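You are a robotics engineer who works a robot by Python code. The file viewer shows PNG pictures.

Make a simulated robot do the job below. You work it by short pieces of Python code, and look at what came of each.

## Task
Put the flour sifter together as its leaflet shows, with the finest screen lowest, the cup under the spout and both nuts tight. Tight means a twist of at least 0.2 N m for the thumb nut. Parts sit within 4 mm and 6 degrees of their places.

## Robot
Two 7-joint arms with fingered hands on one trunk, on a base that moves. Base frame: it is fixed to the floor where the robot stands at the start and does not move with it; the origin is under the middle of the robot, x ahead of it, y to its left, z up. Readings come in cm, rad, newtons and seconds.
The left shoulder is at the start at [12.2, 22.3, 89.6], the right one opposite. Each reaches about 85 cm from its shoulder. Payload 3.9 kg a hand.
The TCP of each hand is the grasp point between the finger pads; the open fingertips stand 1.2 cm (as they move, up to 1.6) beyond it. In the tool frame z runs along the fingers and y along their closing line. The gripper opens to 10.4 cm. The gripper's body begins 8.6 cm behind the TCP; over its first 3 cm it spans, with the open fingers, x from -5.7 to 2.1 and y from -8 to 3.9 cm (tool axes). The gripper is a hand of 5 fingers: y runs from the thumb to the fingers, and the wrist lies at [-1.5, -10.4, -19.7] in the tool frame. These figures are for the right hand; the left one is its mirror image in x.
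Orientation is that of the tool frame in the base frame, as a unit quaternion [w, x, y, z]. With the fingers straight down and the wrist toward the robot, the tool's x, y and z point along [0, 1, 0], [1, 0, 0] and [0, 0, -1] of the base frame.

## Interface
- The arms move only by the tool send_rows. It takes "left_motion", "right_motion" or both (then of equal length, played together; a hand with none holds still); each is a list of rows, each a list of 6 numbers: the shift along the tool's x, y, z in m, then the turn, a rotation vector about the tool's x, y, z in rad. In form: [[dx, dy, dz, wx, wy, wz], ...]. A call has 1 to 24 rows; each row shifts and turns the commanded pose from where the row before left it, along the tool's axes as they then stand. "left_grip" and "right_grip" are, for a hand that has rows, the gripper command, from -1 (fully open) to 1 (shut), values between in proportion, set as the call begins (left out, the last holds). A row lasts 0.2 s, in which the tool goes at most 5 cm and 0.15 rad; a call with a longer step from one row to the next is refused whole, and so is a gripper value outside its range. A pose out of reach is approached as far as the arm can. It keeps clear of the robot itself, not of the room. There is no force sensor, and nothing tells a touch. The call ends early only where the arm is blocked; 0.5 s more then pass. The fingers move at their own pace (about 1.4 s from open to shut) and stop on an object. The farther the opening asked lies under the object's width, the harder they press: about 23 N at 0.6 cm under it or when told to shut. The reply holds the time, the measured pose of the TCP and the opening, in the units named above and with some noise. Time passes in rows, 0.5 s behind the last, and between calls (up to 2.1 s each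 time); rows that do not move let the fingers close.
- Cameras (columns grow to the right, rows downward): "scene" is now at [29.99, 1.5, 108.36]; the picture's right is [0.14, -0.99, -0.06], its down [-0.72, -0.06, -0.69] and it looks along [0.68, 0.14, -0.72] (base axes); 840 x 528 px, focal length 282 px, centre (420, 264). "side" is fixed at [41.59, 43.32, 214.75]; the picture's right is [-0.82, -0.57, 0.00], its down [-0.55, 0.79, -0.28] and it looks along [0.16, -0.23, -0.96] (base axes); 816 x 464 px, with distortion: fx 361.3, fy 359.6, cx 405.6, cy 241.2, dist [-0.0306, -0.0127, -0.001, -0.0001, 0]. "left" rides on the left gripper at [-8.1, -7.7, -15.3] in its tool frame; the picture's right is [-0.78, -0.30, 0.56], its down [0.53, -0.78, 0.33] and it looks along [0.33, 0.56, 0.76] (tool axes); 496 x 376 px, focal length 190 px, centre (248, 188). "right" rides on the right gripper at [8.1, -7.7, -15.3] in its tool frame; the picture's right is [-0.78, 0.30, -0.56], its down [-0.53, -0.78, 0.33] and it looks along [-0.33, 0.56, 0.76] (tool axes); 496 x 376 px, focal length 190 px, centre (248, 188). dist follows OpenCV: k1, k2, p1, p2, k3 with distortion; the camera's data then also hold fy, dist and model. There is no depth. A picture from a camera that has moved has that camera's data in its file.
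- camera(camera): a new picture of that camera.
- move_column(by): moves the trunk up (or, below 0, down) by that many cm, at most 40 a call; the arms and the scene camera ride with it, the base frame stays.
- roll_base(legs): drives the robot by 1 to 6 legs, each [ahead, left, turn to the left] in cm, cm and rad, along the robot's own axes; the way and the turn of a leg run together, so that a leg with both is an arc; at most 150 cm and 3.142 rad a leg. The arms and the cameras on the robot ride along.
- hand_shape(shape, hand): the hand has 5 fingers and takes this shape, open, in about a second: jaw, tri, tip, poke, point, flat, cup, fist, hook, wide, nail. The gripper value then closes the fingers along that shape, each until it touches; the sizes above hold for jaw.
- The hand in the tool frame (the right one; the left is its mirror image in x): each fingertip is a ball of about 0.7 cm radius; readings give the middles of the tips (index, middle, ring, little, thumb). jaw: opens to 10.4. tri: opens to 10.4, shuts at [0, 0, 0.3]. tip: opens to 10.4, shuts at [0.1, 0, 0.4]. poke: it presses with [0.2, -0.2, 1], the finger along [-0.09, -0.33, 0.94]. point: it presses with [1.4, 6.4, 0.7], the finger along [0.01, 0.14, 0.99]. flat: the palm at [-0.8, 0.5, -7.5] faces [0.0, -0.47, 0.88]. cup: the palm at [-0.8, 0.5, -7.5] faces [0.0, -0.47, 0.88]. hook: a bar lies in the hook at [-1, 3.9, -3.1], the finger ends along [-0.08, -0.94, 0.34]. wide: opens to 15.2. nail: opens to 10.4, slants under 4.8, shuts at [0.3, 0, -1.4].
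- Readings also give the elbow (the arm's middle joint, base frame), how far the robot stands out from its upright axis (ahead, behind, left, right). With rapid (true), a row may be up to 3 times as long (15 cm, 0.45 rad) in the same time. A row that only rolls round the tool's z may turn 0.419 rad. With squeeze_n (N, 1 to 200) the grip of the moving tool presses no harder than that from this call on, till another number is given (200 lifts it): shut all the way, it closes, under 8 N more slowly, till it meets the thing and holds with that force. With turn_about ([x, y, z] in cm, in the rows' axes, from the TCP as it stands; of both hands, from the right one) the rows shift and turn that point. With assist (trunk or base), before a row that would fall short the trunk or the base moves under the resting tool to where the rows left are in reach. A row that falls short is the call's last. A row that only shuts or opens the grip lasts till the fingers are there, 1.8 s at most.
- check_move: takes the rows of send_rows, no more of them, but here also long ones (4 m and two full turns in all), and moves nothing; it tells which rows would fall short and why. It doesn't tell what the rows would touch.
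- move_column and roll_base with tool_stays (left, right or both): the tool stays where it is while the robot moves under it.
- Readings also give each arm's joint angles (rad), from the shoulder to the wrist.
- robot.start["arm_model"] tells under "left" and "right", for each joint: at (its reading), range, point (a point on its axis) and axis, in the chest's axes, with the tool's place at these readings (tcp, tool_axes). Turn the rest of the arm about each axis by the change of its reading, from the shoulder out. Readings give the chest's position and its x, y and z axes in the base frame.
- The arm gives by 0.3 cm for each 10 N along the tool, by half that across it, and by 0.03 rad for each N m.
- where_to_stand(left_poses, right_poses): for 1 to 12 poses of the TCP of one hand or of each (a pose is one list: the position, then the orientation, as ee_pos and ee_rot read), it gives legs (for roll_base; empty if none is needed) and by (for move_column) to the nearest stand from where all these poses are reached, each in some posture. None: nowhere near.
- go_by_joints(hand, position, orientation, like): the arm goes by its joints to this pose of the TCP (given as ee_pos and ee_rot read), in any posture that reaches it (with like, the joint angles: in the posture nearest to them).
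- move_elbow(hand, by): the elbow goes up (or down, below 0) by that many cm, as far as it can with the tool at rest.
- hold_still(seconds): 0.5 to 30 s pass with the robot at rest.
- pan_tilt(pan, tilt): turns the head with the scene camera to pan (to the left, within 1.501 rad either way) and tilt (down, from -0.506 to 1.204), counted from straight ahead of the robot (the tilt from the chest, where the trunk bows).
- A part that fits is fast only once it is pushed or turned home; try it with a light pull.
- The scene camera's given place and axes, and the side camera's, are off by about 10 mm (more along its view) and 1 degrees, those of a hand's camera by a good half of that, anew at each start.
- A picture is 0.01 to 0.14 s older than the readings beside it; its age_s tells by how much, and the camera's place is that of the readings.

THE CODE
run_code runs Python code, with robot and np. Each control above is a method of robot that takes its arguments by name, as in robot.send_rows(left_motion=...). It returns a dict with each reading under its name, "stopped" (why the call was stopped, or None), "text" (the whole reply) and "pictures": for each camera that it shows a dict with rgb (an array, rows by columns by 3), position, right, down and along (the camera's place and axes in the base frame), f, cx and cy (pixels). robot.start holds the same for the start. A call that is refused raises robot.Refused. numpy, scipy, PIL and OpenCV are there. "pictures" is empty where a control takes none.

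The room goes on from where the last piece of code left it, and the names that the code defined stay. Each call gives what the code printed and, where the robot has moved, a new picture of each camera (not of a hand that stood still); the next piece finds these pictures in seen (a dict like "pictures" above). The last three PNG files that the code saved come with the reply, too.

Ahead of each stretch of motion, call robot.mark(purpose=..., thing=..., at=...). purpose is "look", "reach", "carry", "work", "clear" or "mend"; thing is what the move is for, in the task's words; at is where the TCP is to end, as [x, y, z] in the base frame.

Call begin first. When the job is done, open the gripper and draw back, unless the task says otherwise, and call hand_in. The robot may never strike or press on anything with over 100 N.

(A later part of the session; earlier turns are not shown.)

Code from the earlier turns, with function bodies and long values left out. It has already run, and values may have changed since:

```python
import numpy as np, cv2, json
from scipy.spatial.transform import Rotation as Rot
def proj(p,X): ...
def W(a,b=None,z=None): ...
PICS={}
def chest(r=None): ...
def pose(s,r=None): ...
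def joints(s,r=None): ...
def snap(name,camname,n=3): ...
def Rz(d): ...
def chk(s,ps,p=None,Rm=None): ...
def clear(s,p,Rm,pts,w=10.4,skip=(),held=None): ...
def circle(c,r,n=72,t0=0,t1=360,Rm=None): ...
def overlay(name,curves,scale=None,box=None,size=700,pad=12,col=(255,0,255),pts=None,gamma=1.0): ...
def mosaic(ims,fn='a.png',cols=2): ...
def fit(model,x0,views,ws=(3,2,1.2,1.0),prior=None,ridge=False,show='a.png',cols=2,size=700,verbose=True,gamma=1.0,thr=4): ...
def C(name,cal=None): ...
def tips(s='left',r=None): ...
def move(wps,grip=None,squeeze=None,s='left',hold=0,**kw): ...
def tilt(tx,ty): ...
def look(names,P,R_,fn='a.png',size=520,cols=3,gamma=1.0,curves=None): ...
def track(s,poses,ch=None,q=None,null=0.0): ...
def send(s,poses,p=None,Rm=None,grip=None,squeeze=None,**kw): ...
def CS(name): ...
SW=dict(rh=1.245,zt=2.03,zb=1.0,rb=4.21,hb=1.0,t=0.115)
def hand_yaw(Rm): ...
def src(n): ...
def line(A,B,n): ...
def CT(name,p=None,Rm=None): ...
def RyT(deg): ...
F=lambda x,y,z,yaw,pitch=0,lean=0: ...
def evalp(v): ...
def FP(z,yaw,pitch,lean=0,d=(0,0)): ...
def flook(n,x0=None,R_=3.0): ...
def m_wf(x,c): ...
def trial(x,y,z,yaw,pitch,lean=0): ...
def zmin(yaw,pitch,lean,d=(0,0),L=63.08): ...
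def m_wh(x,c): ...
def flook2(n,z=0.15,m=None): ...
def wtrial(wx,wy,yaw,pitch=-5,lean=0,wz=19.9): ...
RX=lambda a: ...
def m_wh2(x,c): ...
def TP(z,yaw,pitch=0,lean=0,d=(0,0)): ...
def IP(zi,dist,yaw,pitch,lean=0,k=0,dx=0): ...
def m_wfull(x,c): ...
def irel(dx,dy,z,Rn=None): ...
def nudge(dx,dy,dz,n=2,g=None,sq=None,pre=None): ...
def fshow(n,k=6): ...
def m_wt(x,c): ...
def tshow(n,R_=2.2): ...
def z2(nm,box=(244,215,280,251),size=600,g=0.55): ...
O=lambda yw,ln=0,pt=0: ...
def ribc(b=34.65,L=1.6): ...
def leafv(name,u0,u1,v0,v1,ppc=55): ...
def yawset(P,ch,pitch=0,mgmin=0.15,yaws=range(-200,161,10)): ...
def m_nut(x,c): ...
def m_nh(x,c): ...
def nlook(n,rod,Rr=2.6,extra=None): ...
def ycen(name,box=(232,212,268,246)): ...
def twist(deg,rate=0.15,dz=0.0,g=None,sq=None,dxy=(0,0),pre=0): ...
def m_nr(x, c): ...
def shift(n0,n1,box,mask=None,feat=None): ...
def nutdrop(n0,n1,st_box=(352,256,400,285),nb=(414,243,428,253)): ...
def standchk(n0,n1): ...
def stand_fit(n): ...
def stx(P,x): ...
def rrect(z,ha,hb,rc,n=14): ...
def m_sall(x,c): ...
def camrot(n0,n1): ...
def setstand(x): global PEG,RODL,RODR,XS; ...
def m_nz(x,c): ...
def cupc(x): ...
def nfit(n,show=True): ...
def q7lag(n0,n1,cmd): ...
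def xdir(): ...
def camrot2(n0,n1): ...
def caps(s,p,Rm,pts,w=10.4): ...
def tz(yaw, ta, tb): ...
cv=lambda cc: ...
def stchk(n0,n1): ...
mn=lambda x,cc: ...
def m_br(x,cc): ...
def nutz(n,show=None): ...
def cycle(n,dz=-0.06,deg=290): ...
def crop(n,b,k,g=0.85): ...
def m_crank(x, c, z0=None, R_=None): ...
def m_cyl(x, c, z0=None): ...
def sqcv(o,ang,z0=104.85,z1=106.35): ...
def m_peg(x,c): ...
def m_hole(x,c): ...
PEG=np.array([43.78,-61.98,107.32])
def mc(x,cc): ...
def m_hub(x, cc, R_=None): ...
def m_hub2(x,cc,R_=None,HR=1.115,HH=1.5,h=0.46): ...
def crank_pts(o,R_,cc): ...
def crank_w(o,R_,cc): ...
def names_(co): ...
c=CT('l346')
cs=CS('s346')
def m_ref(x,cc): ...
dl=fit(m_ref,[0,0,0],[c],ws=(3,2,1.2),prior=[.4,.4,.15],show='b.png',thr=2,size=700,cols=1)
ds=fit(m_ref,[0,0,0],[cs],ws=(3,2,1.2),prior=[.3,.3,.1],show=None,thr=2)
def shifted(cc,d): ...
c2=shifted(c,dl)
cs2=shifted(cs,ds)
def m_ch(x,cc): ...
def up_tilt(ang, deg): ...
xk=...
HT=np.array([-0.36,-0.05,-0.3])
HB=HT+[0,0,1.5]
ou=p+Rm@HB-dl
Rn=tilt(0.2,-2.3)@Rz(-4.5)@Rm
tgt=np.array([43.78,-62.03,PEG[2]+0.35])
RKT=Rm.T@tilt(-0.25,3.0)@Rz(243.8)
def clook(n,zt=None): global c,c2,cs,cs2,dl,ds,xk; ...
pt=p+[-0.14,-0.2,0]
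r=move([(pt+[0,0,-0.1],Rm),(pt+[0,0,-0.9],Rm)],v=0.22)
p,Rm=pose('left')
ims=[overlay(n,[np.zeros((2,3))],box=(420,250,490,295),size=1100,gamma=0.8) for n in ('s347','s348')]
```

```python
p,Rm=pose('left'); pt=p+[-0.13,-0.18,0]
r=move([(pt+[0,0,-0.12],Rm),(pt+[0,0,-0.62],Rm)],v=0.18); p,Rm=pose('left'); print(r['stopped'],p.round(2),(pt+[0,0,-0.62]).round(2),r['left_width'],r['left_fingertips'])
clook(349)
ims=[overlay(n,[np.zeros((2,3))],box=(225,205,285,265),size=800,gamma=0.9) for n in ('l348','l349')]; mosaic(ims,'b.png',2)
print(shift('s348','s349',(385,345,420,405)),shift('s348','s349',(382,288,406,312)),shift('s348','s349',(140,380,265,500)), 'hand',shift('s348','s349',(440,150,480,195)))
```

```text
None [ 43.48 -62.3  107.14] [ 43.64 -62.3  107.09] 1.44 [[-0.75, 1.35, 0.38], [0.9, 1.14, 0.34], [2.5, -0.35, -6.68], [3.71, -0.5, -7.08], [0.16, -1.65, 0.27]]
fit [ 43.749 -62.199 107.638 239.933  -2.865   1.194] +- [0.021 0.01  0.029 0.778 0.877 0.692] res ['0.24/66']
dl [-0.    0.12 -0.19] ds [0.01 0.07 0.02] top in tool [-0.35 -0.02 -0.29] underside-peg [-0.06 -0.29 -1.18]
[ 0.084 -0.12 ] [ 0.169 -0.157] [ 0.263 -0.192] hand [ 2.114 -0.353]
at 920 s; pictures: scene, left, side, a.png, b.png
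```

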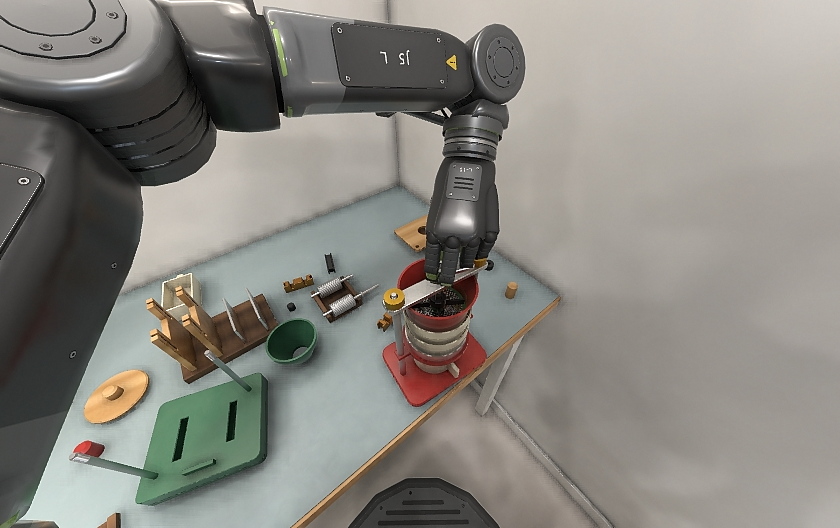

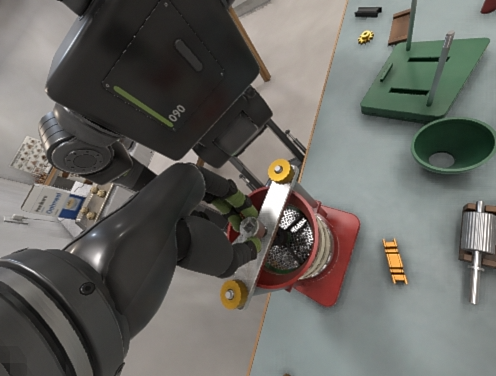

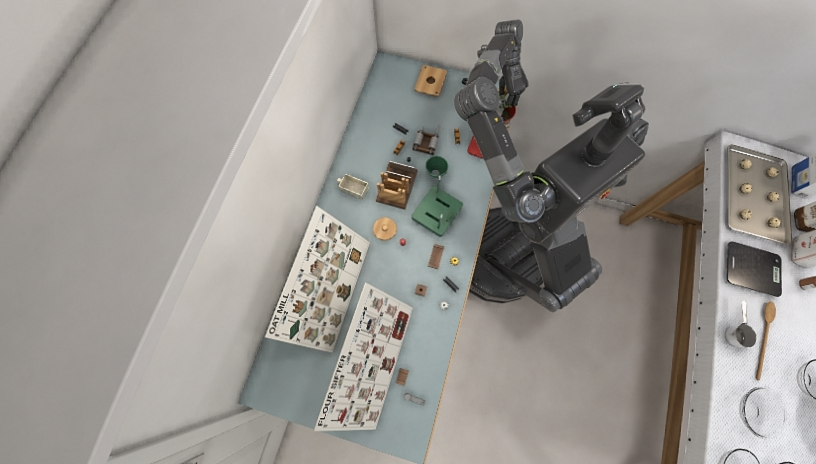

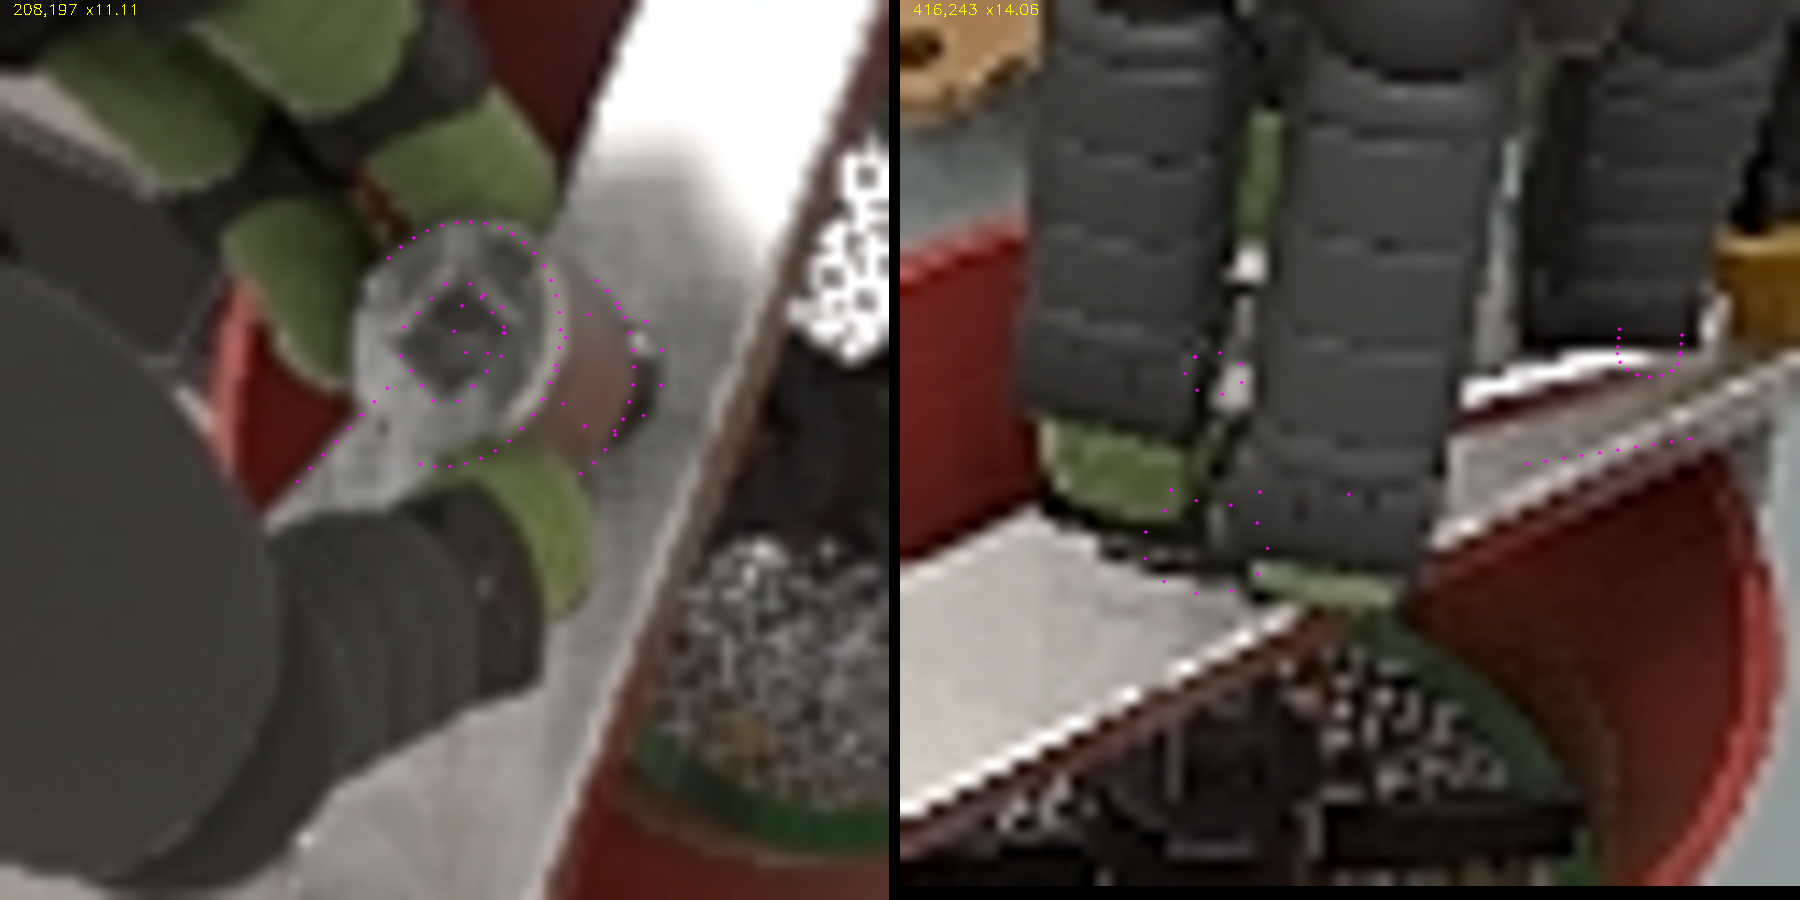

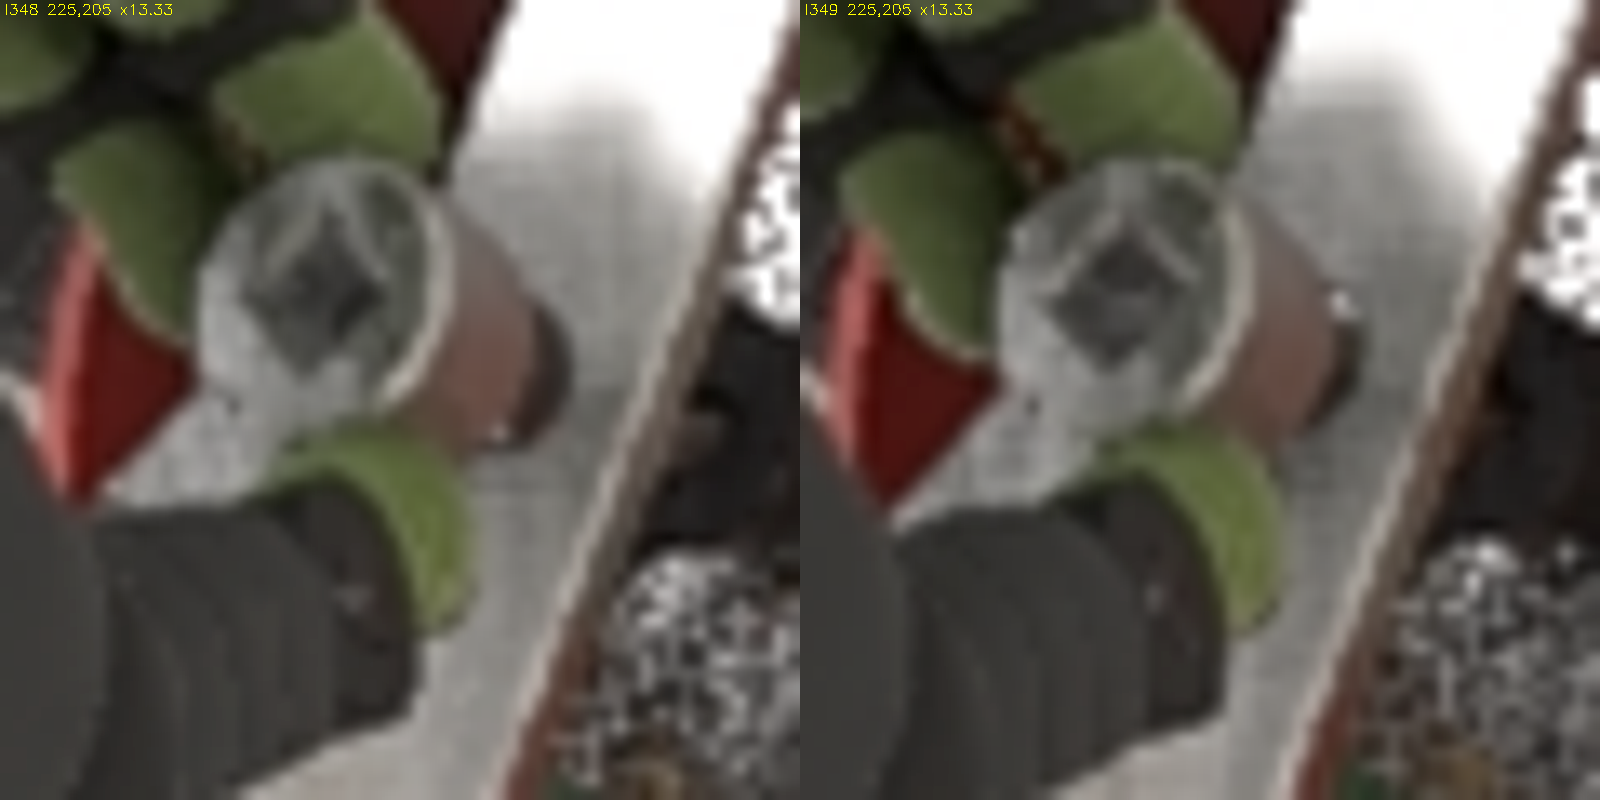

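```python
def m_ch2(x,cc):
    if cc['cam']!='scene': return m_ch(x,cc)
    R_=tilt(x[4],x[5])@Rz(x[3]); o=np.array(x[:3]); F=lambda P:np.asarray(P,float)@R_.T+o
    return [F(line([2.3,-0.78,-1.5],[4.2,-0.78,-1.5],24))]
def edge_pts(n,x0_,x1_,y0_,y1_):
    g=PICS[n]['rgb'].astype(float)[...,1]; out=[]
    for u in range(x0_,x1_):
        col=g[y0_:y1_,u]; i=int(np.argmax(col)); j=i+int(np.argmin(col[i:i+4])); lo,hi=col[j],col[j+2:j+4].mean()
        k=j
        while k<len(col)-1 and col[k+1]<(lo+hi)/2: k+=1
        out.append((u+0.5,y0_+k+0.5+((lo+hi)/2-col[k])/(col[k+1]-col[k]+1e-9)))
    return np.array(out)
for n,b in (('s347',(453,470,263,276)),('s348',(455,470,263,278)),('s349',(457,470,264,279))):
    E=edge_pts(n,*b); k=np.polyfit(E[:,0],E[:,1],1); print(n,'slope deg %.1f'%np.degrees(np.arctan(k[0])),'y at 462: %.2f'%np.polyval(k,462),np.std(E[:,1]-np.polyval(k,E[:,0])).round(2))
def sc_line(x):
    u=proj(cs2,m_ch2(x,cs2)[0]); k=np.polyfit(u[:,0],u[:,1],1); return np.degrees(np.arctan(k[0])),np.polyval(k,462)
for up in (0,4,8,12):
    for yw in (237,240,243):
        x1=xk.copy(); x1[3]=yw; x1[4:]=up_tilt(yw,up); print(up,yw,np.round(sc_line(x1),1),end=' | ')
    print()
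```

```text
s347 slope deg -6.9 y at 462: 270.06 0.19
s348 slope deg -13.4 y at 462: 270.36 0.17
Traceback (most recent call last):
  File "code589", line 14, in <module>
    E=edge_pts(n,*b); k=np.polyfit(E[:,0],E[:,1],1); print(n,'slope deg %.1f'%np.degrees(np.arctan(k[0])),'y at 462: %.2f'%np.polyval(k,462),np.std(E[:,1]-np.polyval(k,E[:,0])).round(2))
  File "code589", line 11, in edge_pts
    out.append((u+0.5,y0_+k+0.5+((lo+hi)/2-col[k])/(col[k+1]-col[k]+1e-9)))
                                                    ~~~^^^^^
IndexError: index 15 is out of bounds for axis 0 with size 15
at 920 s; pictures: none, as the robot has not moved
```

```python
E=edge_pts('s349',457,470,264,275) if False else None
g=PICS['s349']['rgb'].astype(float); feat=g[...,1]; out=[]
for u in range(457,470):
    y0_=int(268-(u-457)*0.25); col=feat[y0_:y0_+9,u]; j=1+int(np.argmin(col[1:6])); lo,hi=col[j],col[j+2]; k=j
    while k<7 and col[k+1]<(lo+hi)/2: k+=1
    out.append((u+0.5,y0_+k+0.5+((lo+hi)/2-col[k])/(col[k+1]-col[k]+1e-9)))
E=np.array(out); k=np.polyfit(E[:,0],E[:,1],1); print('slope deg %.1f'%np.degrees(np.arctan(k[0])),'y at 462: %.2f'%np.polyval(k,462),np.std(E[:,1]-np.polyval(k,E[:,0])).round(2))
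def sc_line(x):
    u=proj(cs2,m_ch2(x,cs2)[0]); k=np.polyfit(u[:,0],u[:,1],1); return np.degrees(np.arctan(k[0])),np.polyval(k,462)
for up in (0,4,8,12):
    for yw in (237,240,243):
        x1=xk.copy(); x1[3]=yw; x1[4:]=up_tilt(yw,up); print(up,yw,np.round(sc_line(x1),1),end=' | ')
    print()
```

```text
slope deg -30.2 y at 462: 270.76 1.07
0 237 [ -4.5 277.4] | 0 240 [ -6.8 276.5] | 0 243 [ -9.1 275.7] | 
4 237 [ -7.1 276.4] | 4 240 [ -9.4 275.6] | 4 243 [-11.7 274.7] | 
8 237 [ -9.7 275.5] | 8 240 [-12.  274.6] | 8 243 [-14.2 273.8] | 
12 237 [-12.3 274.5] | 12 240 [-14.6 273.6] | 12 243 [-16.7 272.8] |
at 920 s; pictures: none, as the robot has not moved
```

```python
p,Rm=pose('left'); ax=Rz(240)@np.array([0,1.,0]); ot=p+Rm@HT; ps=[]
for t in (0.2,0.45,0.7,0.9,1.0):
    D_=Rot.from_rotvec(ax*np.radians(7)*t).as_matrix(); ps.append((ot+D_@(p-ot)+np.array([0.0,0.03,-0.5*t*t]),D_@Rm))
print((D_@Rz(240))[:,0].round(2),ps[-1][1][:,2].round(3))
r=send('left',ps,p,Rm); p,Rm=pose('left'); print(r['stopped'],p.round(2),ps[-1][0].round(2),r['left_width'],r['left_fingertips'])
RKT=Rm.T@tilt(*up_tilt(240,3))@Rz(240)
clook(350)
ims=[overlay(n,[np.zeros((2,3))],box=(225,205,285,265),size=800,gamma=0.9) for n in ('l349','l350')]; mosaic(ims,'b.png',2)
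print(shift('s349','s350',(385,345,420,405)),shift('s349','s350',(382,288,406,312)),shift('s349','s350',(140,380,265,500)))
```

```text
[-0.5  -0.86 -0.12] [ 0.095  0.11  -0.989]
None [ 43.64 -62.11 106.6 ] [ 43.5  -62.24 106.6 ] 1.36 [[-1.0, 1.41, 0.38], [0.89, 1.1, 0.36], [2.5, -0.35, -6.68], [3.71, -0.5, -7.08], [0.05, -1.6, 0.23]]
fit [ 43.765 -62.053 107.06  239.492  -5.518  -0.72 ] +- [0.017 0.009 0.029 0.828 0.843 0.611] res ['0.15/67']
dl [ 0.12  0.19 -0.1 ] ds [ 0.07  0.03 -0.05] top in tool [-0.4   0.03 -0.3 ] underside-peg [ 0.   -0.22 -1.75]
[-0.123  0.003] [-0.275 -0.212] [-0.39   0.124]
at 921 s; pictures: scene, left, side, a.png, b.png
```

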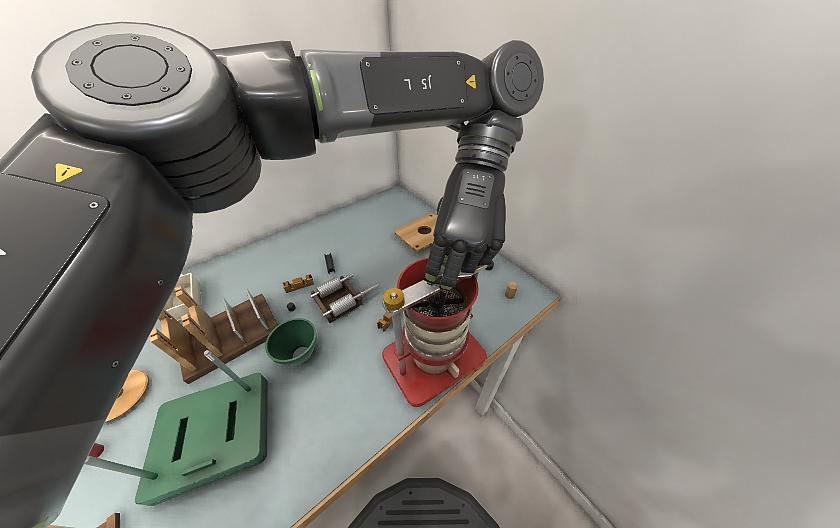

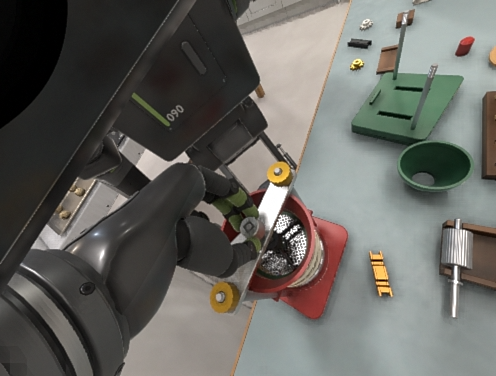

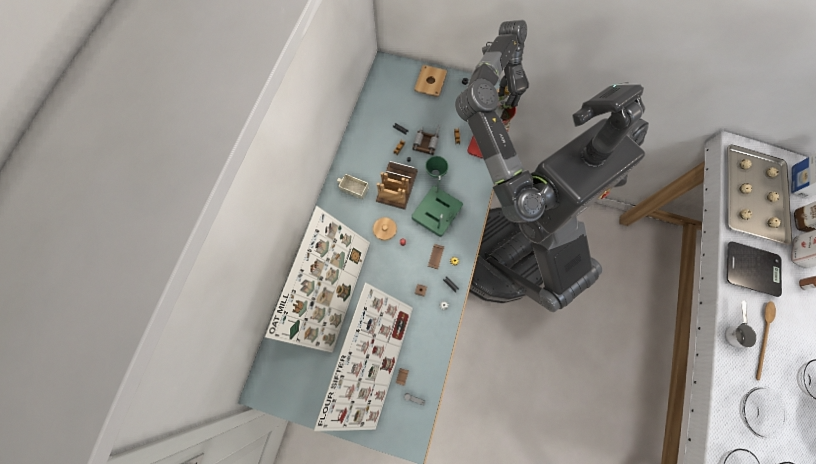

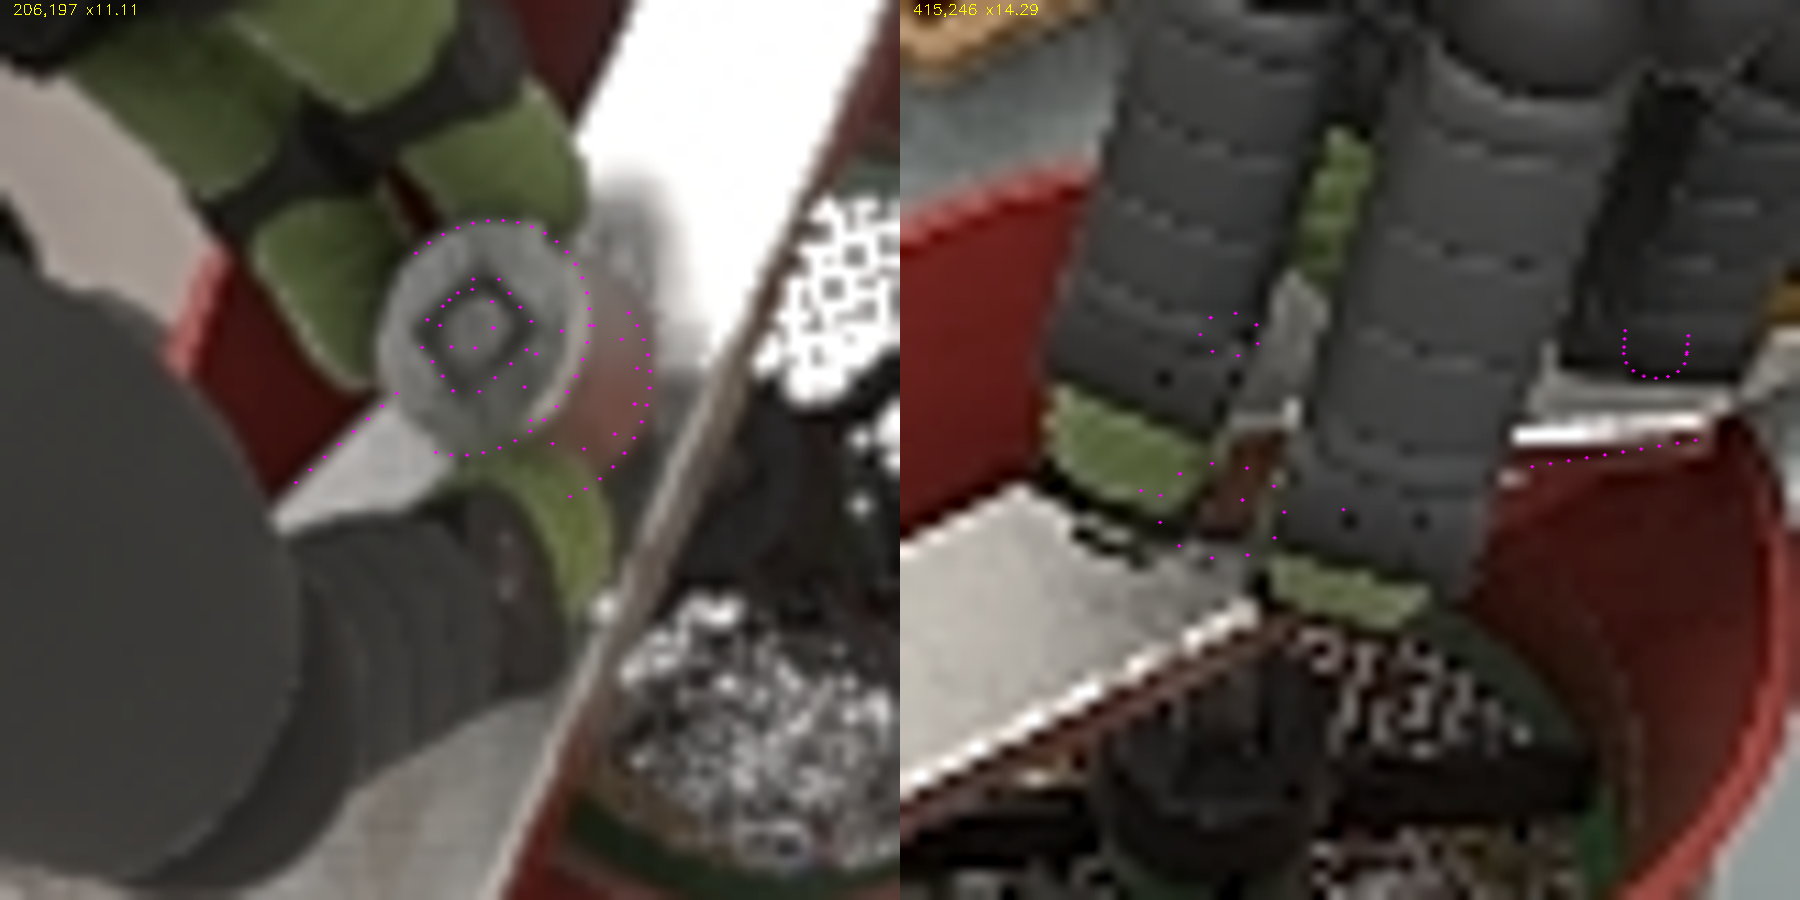

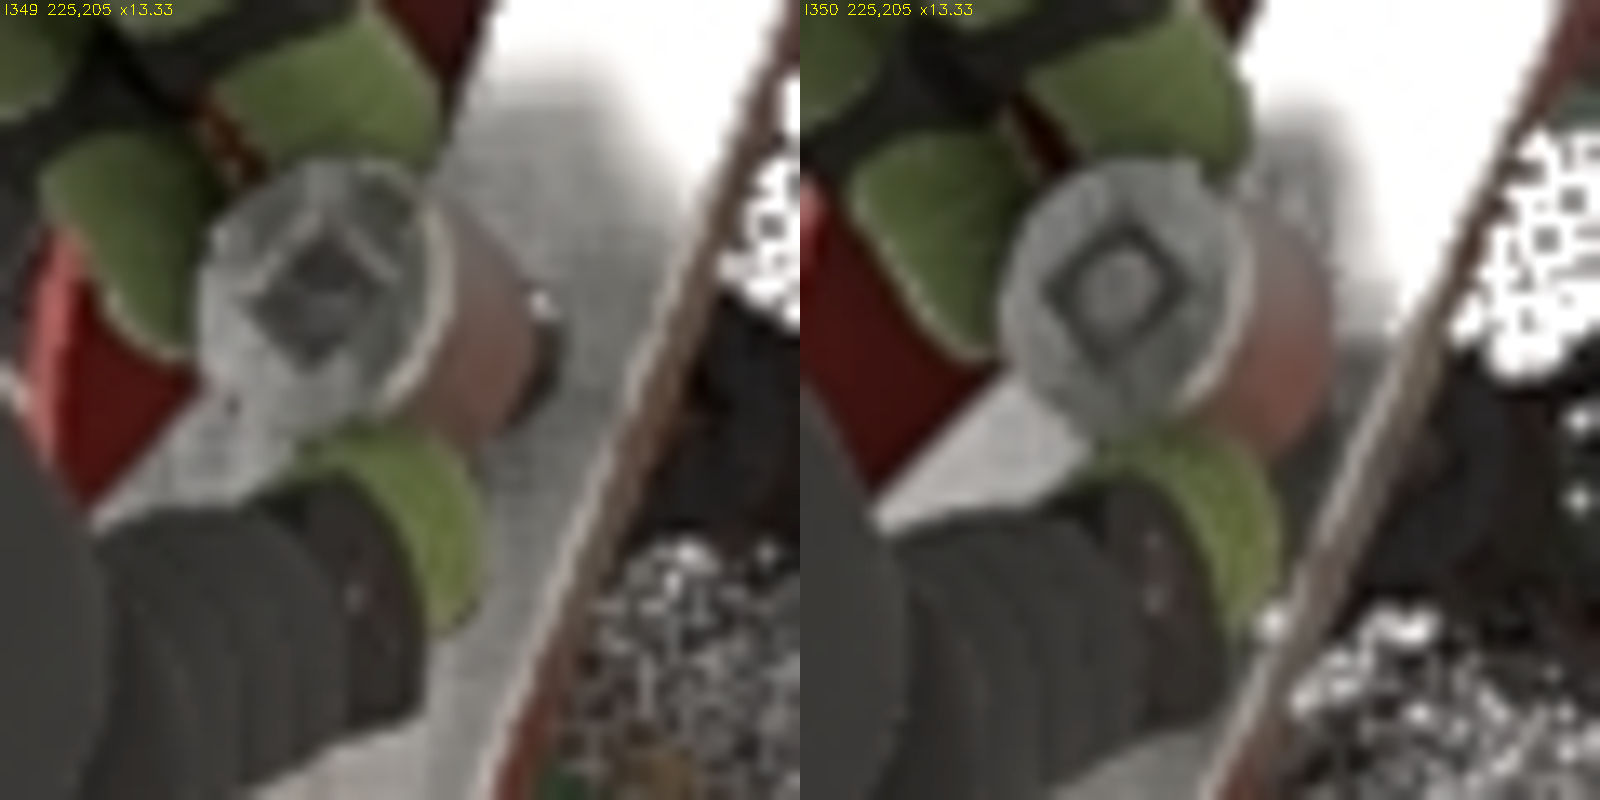

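```python
def blades(n,cc=None,z=None,show=None):
    cc=cc or C(n); g=cv2.GaussianBlur(cc['rgb'].astype(np.float32).mean(2),(0,0),0.6); best=[]
    for ang in np.arange(-45,45,1.0):
        v=[]
        for k in range(4):
            P=np.array([np.r_[PEG[:2],0]+Rz(-5.6+ang+90*k)@[r_,0,0]+[0,0,ZSW] for r_ in np.linspace(1.7,3.4,10)])
            # visibility: not behind the bridge, the hopper wall or the hand
            d=cc['position']-P; Pb=P+d*((104.6-P[:,2])/d[:,2])[:,None]; lat=(Pb[:,:2]-PEG[:2])@(Rz(-5.6)[:2,0]); Ph=P+d*((103.95-P[:,2])/d[:,2])[:,None]
            ok=(abs(lat)>1.5)&(np.linalg.norm(Ph[:,:2]-PEG[:2],axis=1)<5.3); u=proj(cc,P)
            ok&=~((u[:,0]<268)&(u[:,1]<285))
            if ok.any(): v+=list(cv2.remap(g,(u[ok,0]-0.5).astype(np.float32)[None],(u[ok,1]-0.5).astype(np.float32)[None],cv2.INTER_LINEAR)[0])
        best.append((np.mean(v) if len(v)>5 else 999,ang,len(v)))
    best.sort(); return best[:4]
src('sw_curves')
for ZSW in (99.8,100.3):
    print(ZSW,[(n,[(round(float(b[0])),b[1]) for b in blades(n)[:2]]) for n in ('l313','l339','l340','l345','l350')])
def turn_crank(deg,dz=0.0,rate=0.11,check=False):
    p,Rm=pose('left'); n=int(np.ceil(abs(np.radians(deg))/rate+1)); sp=np.ones(n); sp[0]=sp[-1]=0.5; f_=np.cumsum(sp)/sp.sum(); oc=p+Rm@(HT+[0,0,0.6])
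    ps=[(oc+Rz(deg*t)@(p-oc)+[0,0,dz*t],Rz(deg*t)@Rm) for t in f_]
    if check:
        tk=track('left',ps,chest(),joints('left')); print(chk('left',ps),tk[-1][0].round(2),sorted([clear('left',pp,R_,t[2],1.4,('bridge','shaft'))[0] for (pp,R_),t in zip(ps,tk)])[:2]); return
    r=send('left',ps,p,Rm); p,Rm=pose('left'); print(r['stopped'],'yaw %.1f'%hand_yaw(Rm),p.round(2),ps[-1][0].round(2),r['left_width'],[r['left_fingertips'][k] for k in (0,1,4)],joints('left').round(2)); return r
HT=np.array([-0.38,0.02,-0.3]); turn_crank(62,-0.35,check=True); print(hand_yaw(pose('left')[1]),joints('left'))
```

```text
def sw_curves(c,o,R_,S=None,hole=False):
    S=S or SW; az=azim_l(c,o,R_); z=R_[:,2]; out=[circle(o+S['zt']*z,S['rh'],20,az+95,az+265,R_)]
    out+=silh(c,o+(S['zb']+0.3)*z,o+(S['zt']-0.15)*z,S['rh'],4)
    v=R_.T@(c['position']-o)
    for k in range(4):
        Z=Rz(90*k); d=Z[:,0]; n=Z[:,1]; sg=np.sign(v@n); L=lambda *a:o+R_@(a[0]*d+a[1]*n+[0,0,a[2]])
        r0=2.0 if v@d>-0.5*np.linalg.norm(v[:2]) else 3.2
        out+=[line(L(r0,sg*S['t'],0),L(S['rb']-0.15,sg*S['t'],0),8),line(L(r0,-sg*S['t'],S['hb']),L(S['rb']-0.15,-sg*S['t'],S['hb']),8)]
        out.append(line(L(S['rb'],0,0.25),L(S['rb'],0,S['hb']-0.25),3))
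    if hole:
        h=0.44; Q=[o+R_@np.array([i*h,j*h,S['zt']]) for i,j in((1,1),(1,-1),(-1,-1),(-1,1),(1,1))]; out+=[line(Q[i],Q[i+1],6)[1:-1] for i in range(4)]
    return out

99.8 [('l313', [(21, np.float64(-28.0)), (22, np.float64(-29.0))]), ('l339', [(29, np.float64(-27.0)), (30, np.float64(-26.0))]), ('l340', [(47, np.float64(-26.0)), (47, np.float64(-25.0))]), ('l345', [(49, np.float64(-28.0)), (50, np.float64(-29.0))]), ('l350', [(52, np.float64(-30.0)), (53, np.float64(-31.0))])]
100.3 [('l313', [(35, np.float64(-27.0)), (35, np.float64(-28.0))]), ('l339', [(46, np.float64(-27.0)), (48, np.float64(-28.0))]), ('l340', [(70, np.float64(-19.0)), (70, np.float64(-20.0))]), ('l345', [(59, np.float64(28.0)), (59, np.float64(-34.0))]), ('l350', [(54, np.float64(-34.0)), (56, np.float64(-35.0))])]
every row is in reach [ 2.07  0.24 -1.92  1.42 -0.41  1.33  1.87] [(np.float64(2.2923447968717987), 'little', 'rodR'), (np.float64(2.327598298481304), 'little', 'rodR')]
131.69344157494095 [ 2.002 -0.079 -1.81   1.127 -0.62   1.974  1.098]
at 921 s; pictures: scene, side
```

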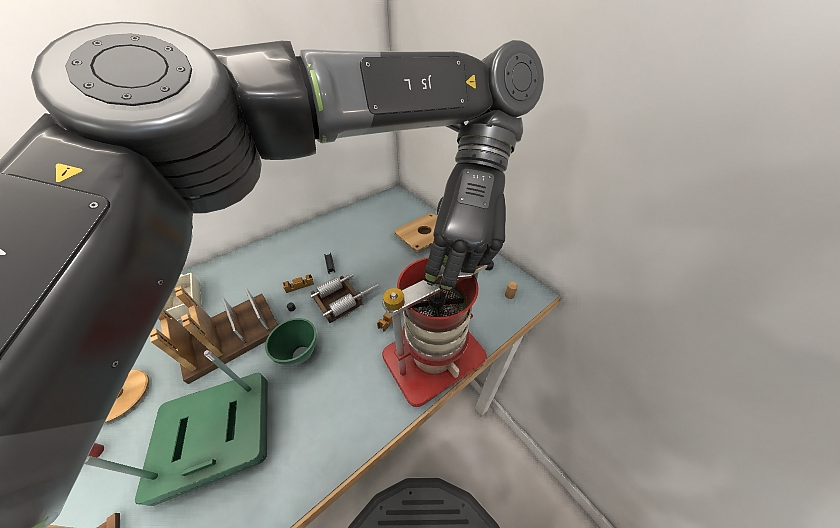

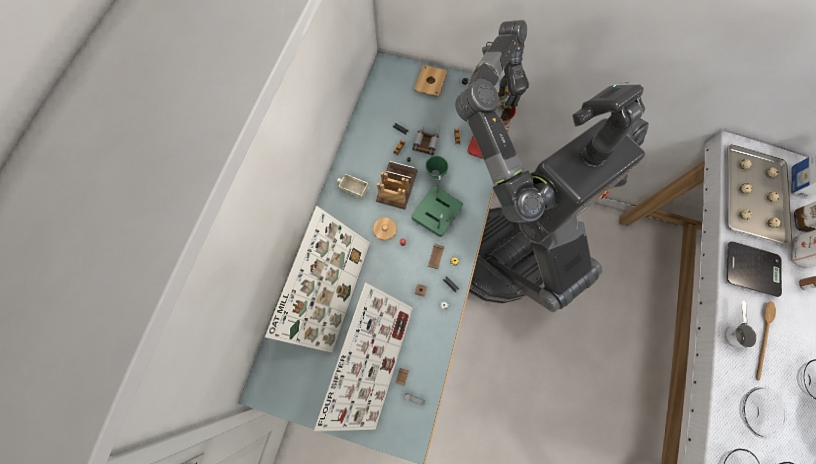

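```python
ZSW=99.8
robot.mark(purpose='work',thing='crank',at=W(PEG[0],PEG[1],106.2).tolist())
RKT=pose('left')[1].T@tilt(-3,-0.5)@Rz(239.5)
turn_crank(42,-0.35); clook(351); print('crank rel bridge %.1f'%(xk[3]-264.4),'sweeper',blades('l351',c2)[:3])
print(shift('s350','s351',(385,345,420,405)),shift('s350','s351',(382,288,406,312)),shift('s350','s351',(160,380,265,500)))
look([c2,cs2],np.array([PEG[0],PEG[1],101]),6,size=800,cols=2,fn='b.png',gamma=0.6)
```

```text
None yaw 173.6 [ 43.68 -62.26 106.33] [ 43.92 -62.24 106.25] 1.45 [[-0.86, 1.42, 0.36], [0.98, 1.26, 0.24], [0.11, -1.48, 0.29]] [ 1.98  0.14 -1.8   1.29 -0.51  1.6   1.68]
fit [ 43.596 -62.116 106.381 283.685  -0.498  -2.81 ] +- [0.017 0.011 0.029 0.869 0.928 0.868] res ['0.26/66']
dl [0.12 0.22 0.3 ] ds [ 0.05  0.04 -0.04] top in tool [-0.42  0.   -0.3 ] underside-peg [-0.11 -0.15 -2.44]
crank rel bridge 19.3 sweeper [(np.float32(29.672306), np.float64(18.0), 10), (np.float32(29.920063), np.float64(19.0), 10), (np.float32(30.986963), np.float64(12.0), 10)]
[0.177 0.306] [0.651 0.517] [0.631 0.141]
at 923 s; pictures: scene, left, side, a.png, b.png
```

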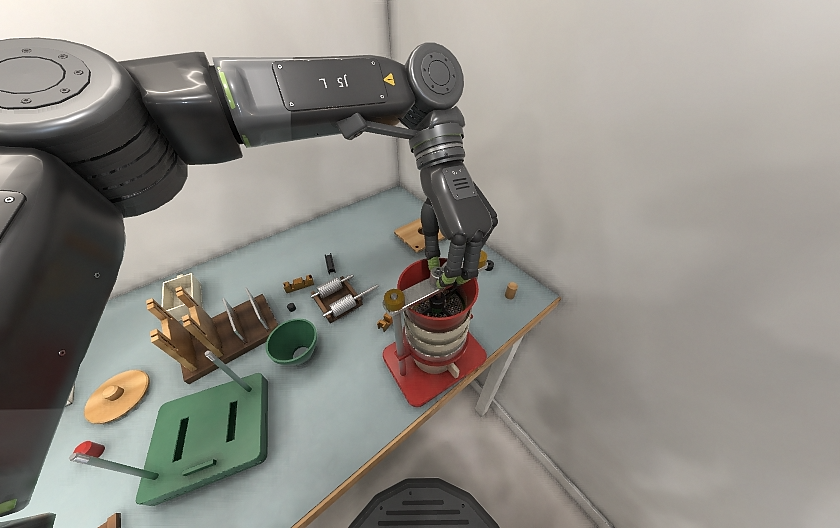

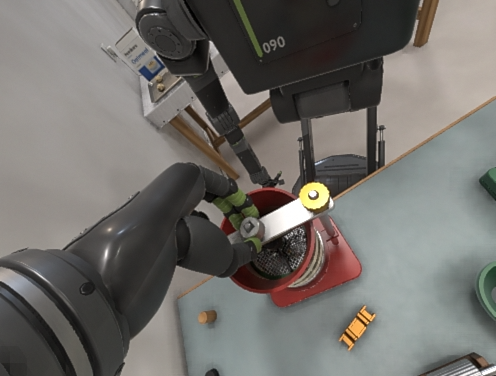

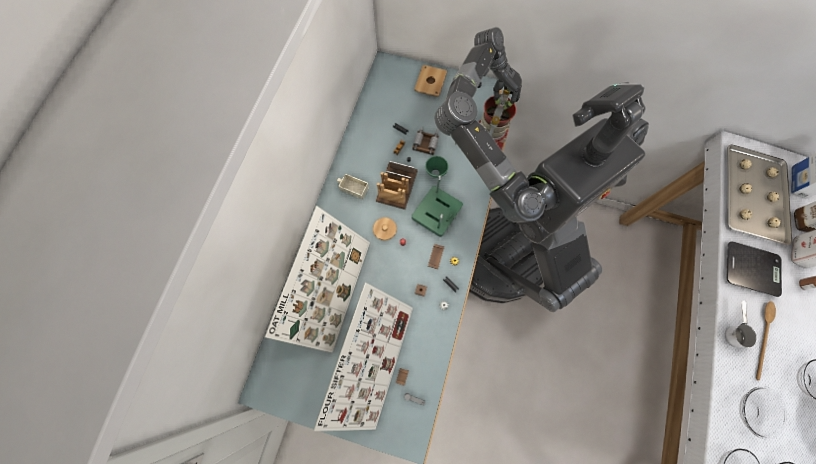

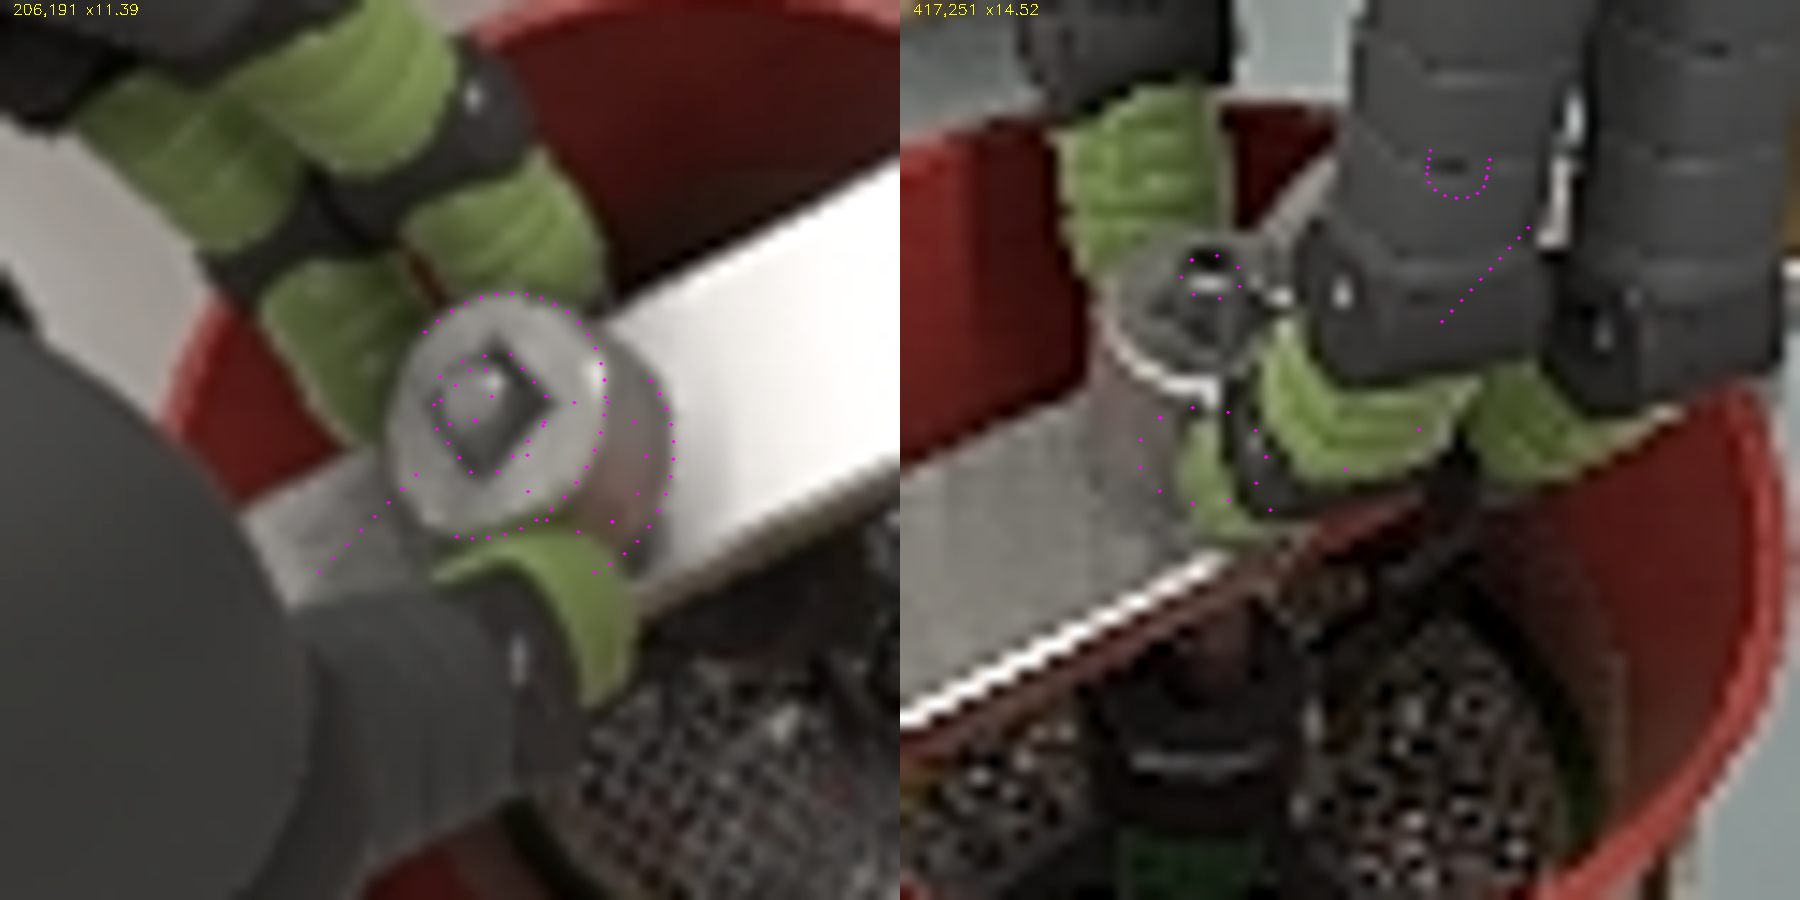

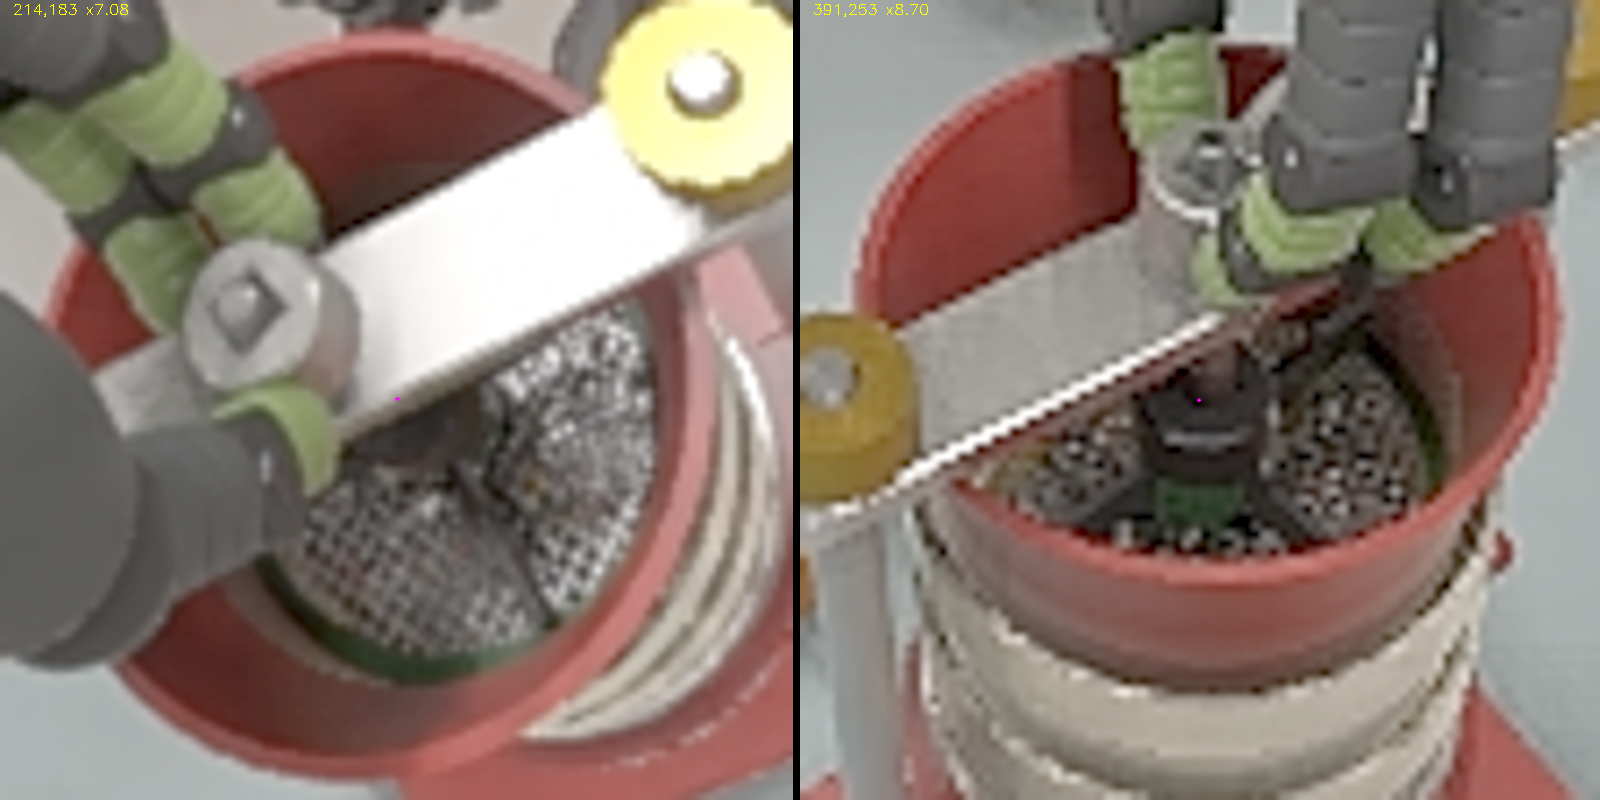

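```python
print(SW)
cc=CT('l351'); d0=np.array([0.12,0.22,0.0]); 
dl2=fit(lambda x,k:m_ref(x,k)[:2]+[circle(np.r_[PEG[:2],103.95]+x[:3],5.755,30,-60,60)]+[line(np.r_[PEG[:2],104.81]+x[:3]+Rz(-5.6)@[s*1.245,2,0],np.r_[PEG[:2],104.81]+x[:3]+Rz(-5.6)@[s*1.245,5.2,0],10) for s in (1,-1)],[0.05,0.15,0],[cc],ws=(3,2,1.2),prior=[.3,.3,.1],show=None,thr=2)
c2=shifted(cc,dl2)
def bl(ang,z): return [np.array([np.r_[PEG[:2],z]+Rz(-5.6+ang+90*k)@[r_,0,0] for r_ in np.linspace(1.5,3.9,5)]) for k in range(4)]
ims=[]
for k in (c2,cs2):
    u=proj(k,np.array([PEG[0],PEG[1],99.8])); h=36
    for ang in (-8,0,10):
        ims.append(overlay(k,bl(ang,100.3)+bl(ang,99.3),box=(u[0]-h,u[1]-h,u[0]+h,u[1]+h),size=600,gamma=0.6))
mosaic(ims,'a.png',3)
```

```text
{'rh': 1.245, 'zt': 2.03, 'zb': 1.0, 'rb': 4.21, 'hb': 1.0, 't': 0.115}
fit [0.143 0.228 0.27 ] +- [0.008 0.008 0.023] res ['0.21/89']
at 923 s; pictures: a.png
```

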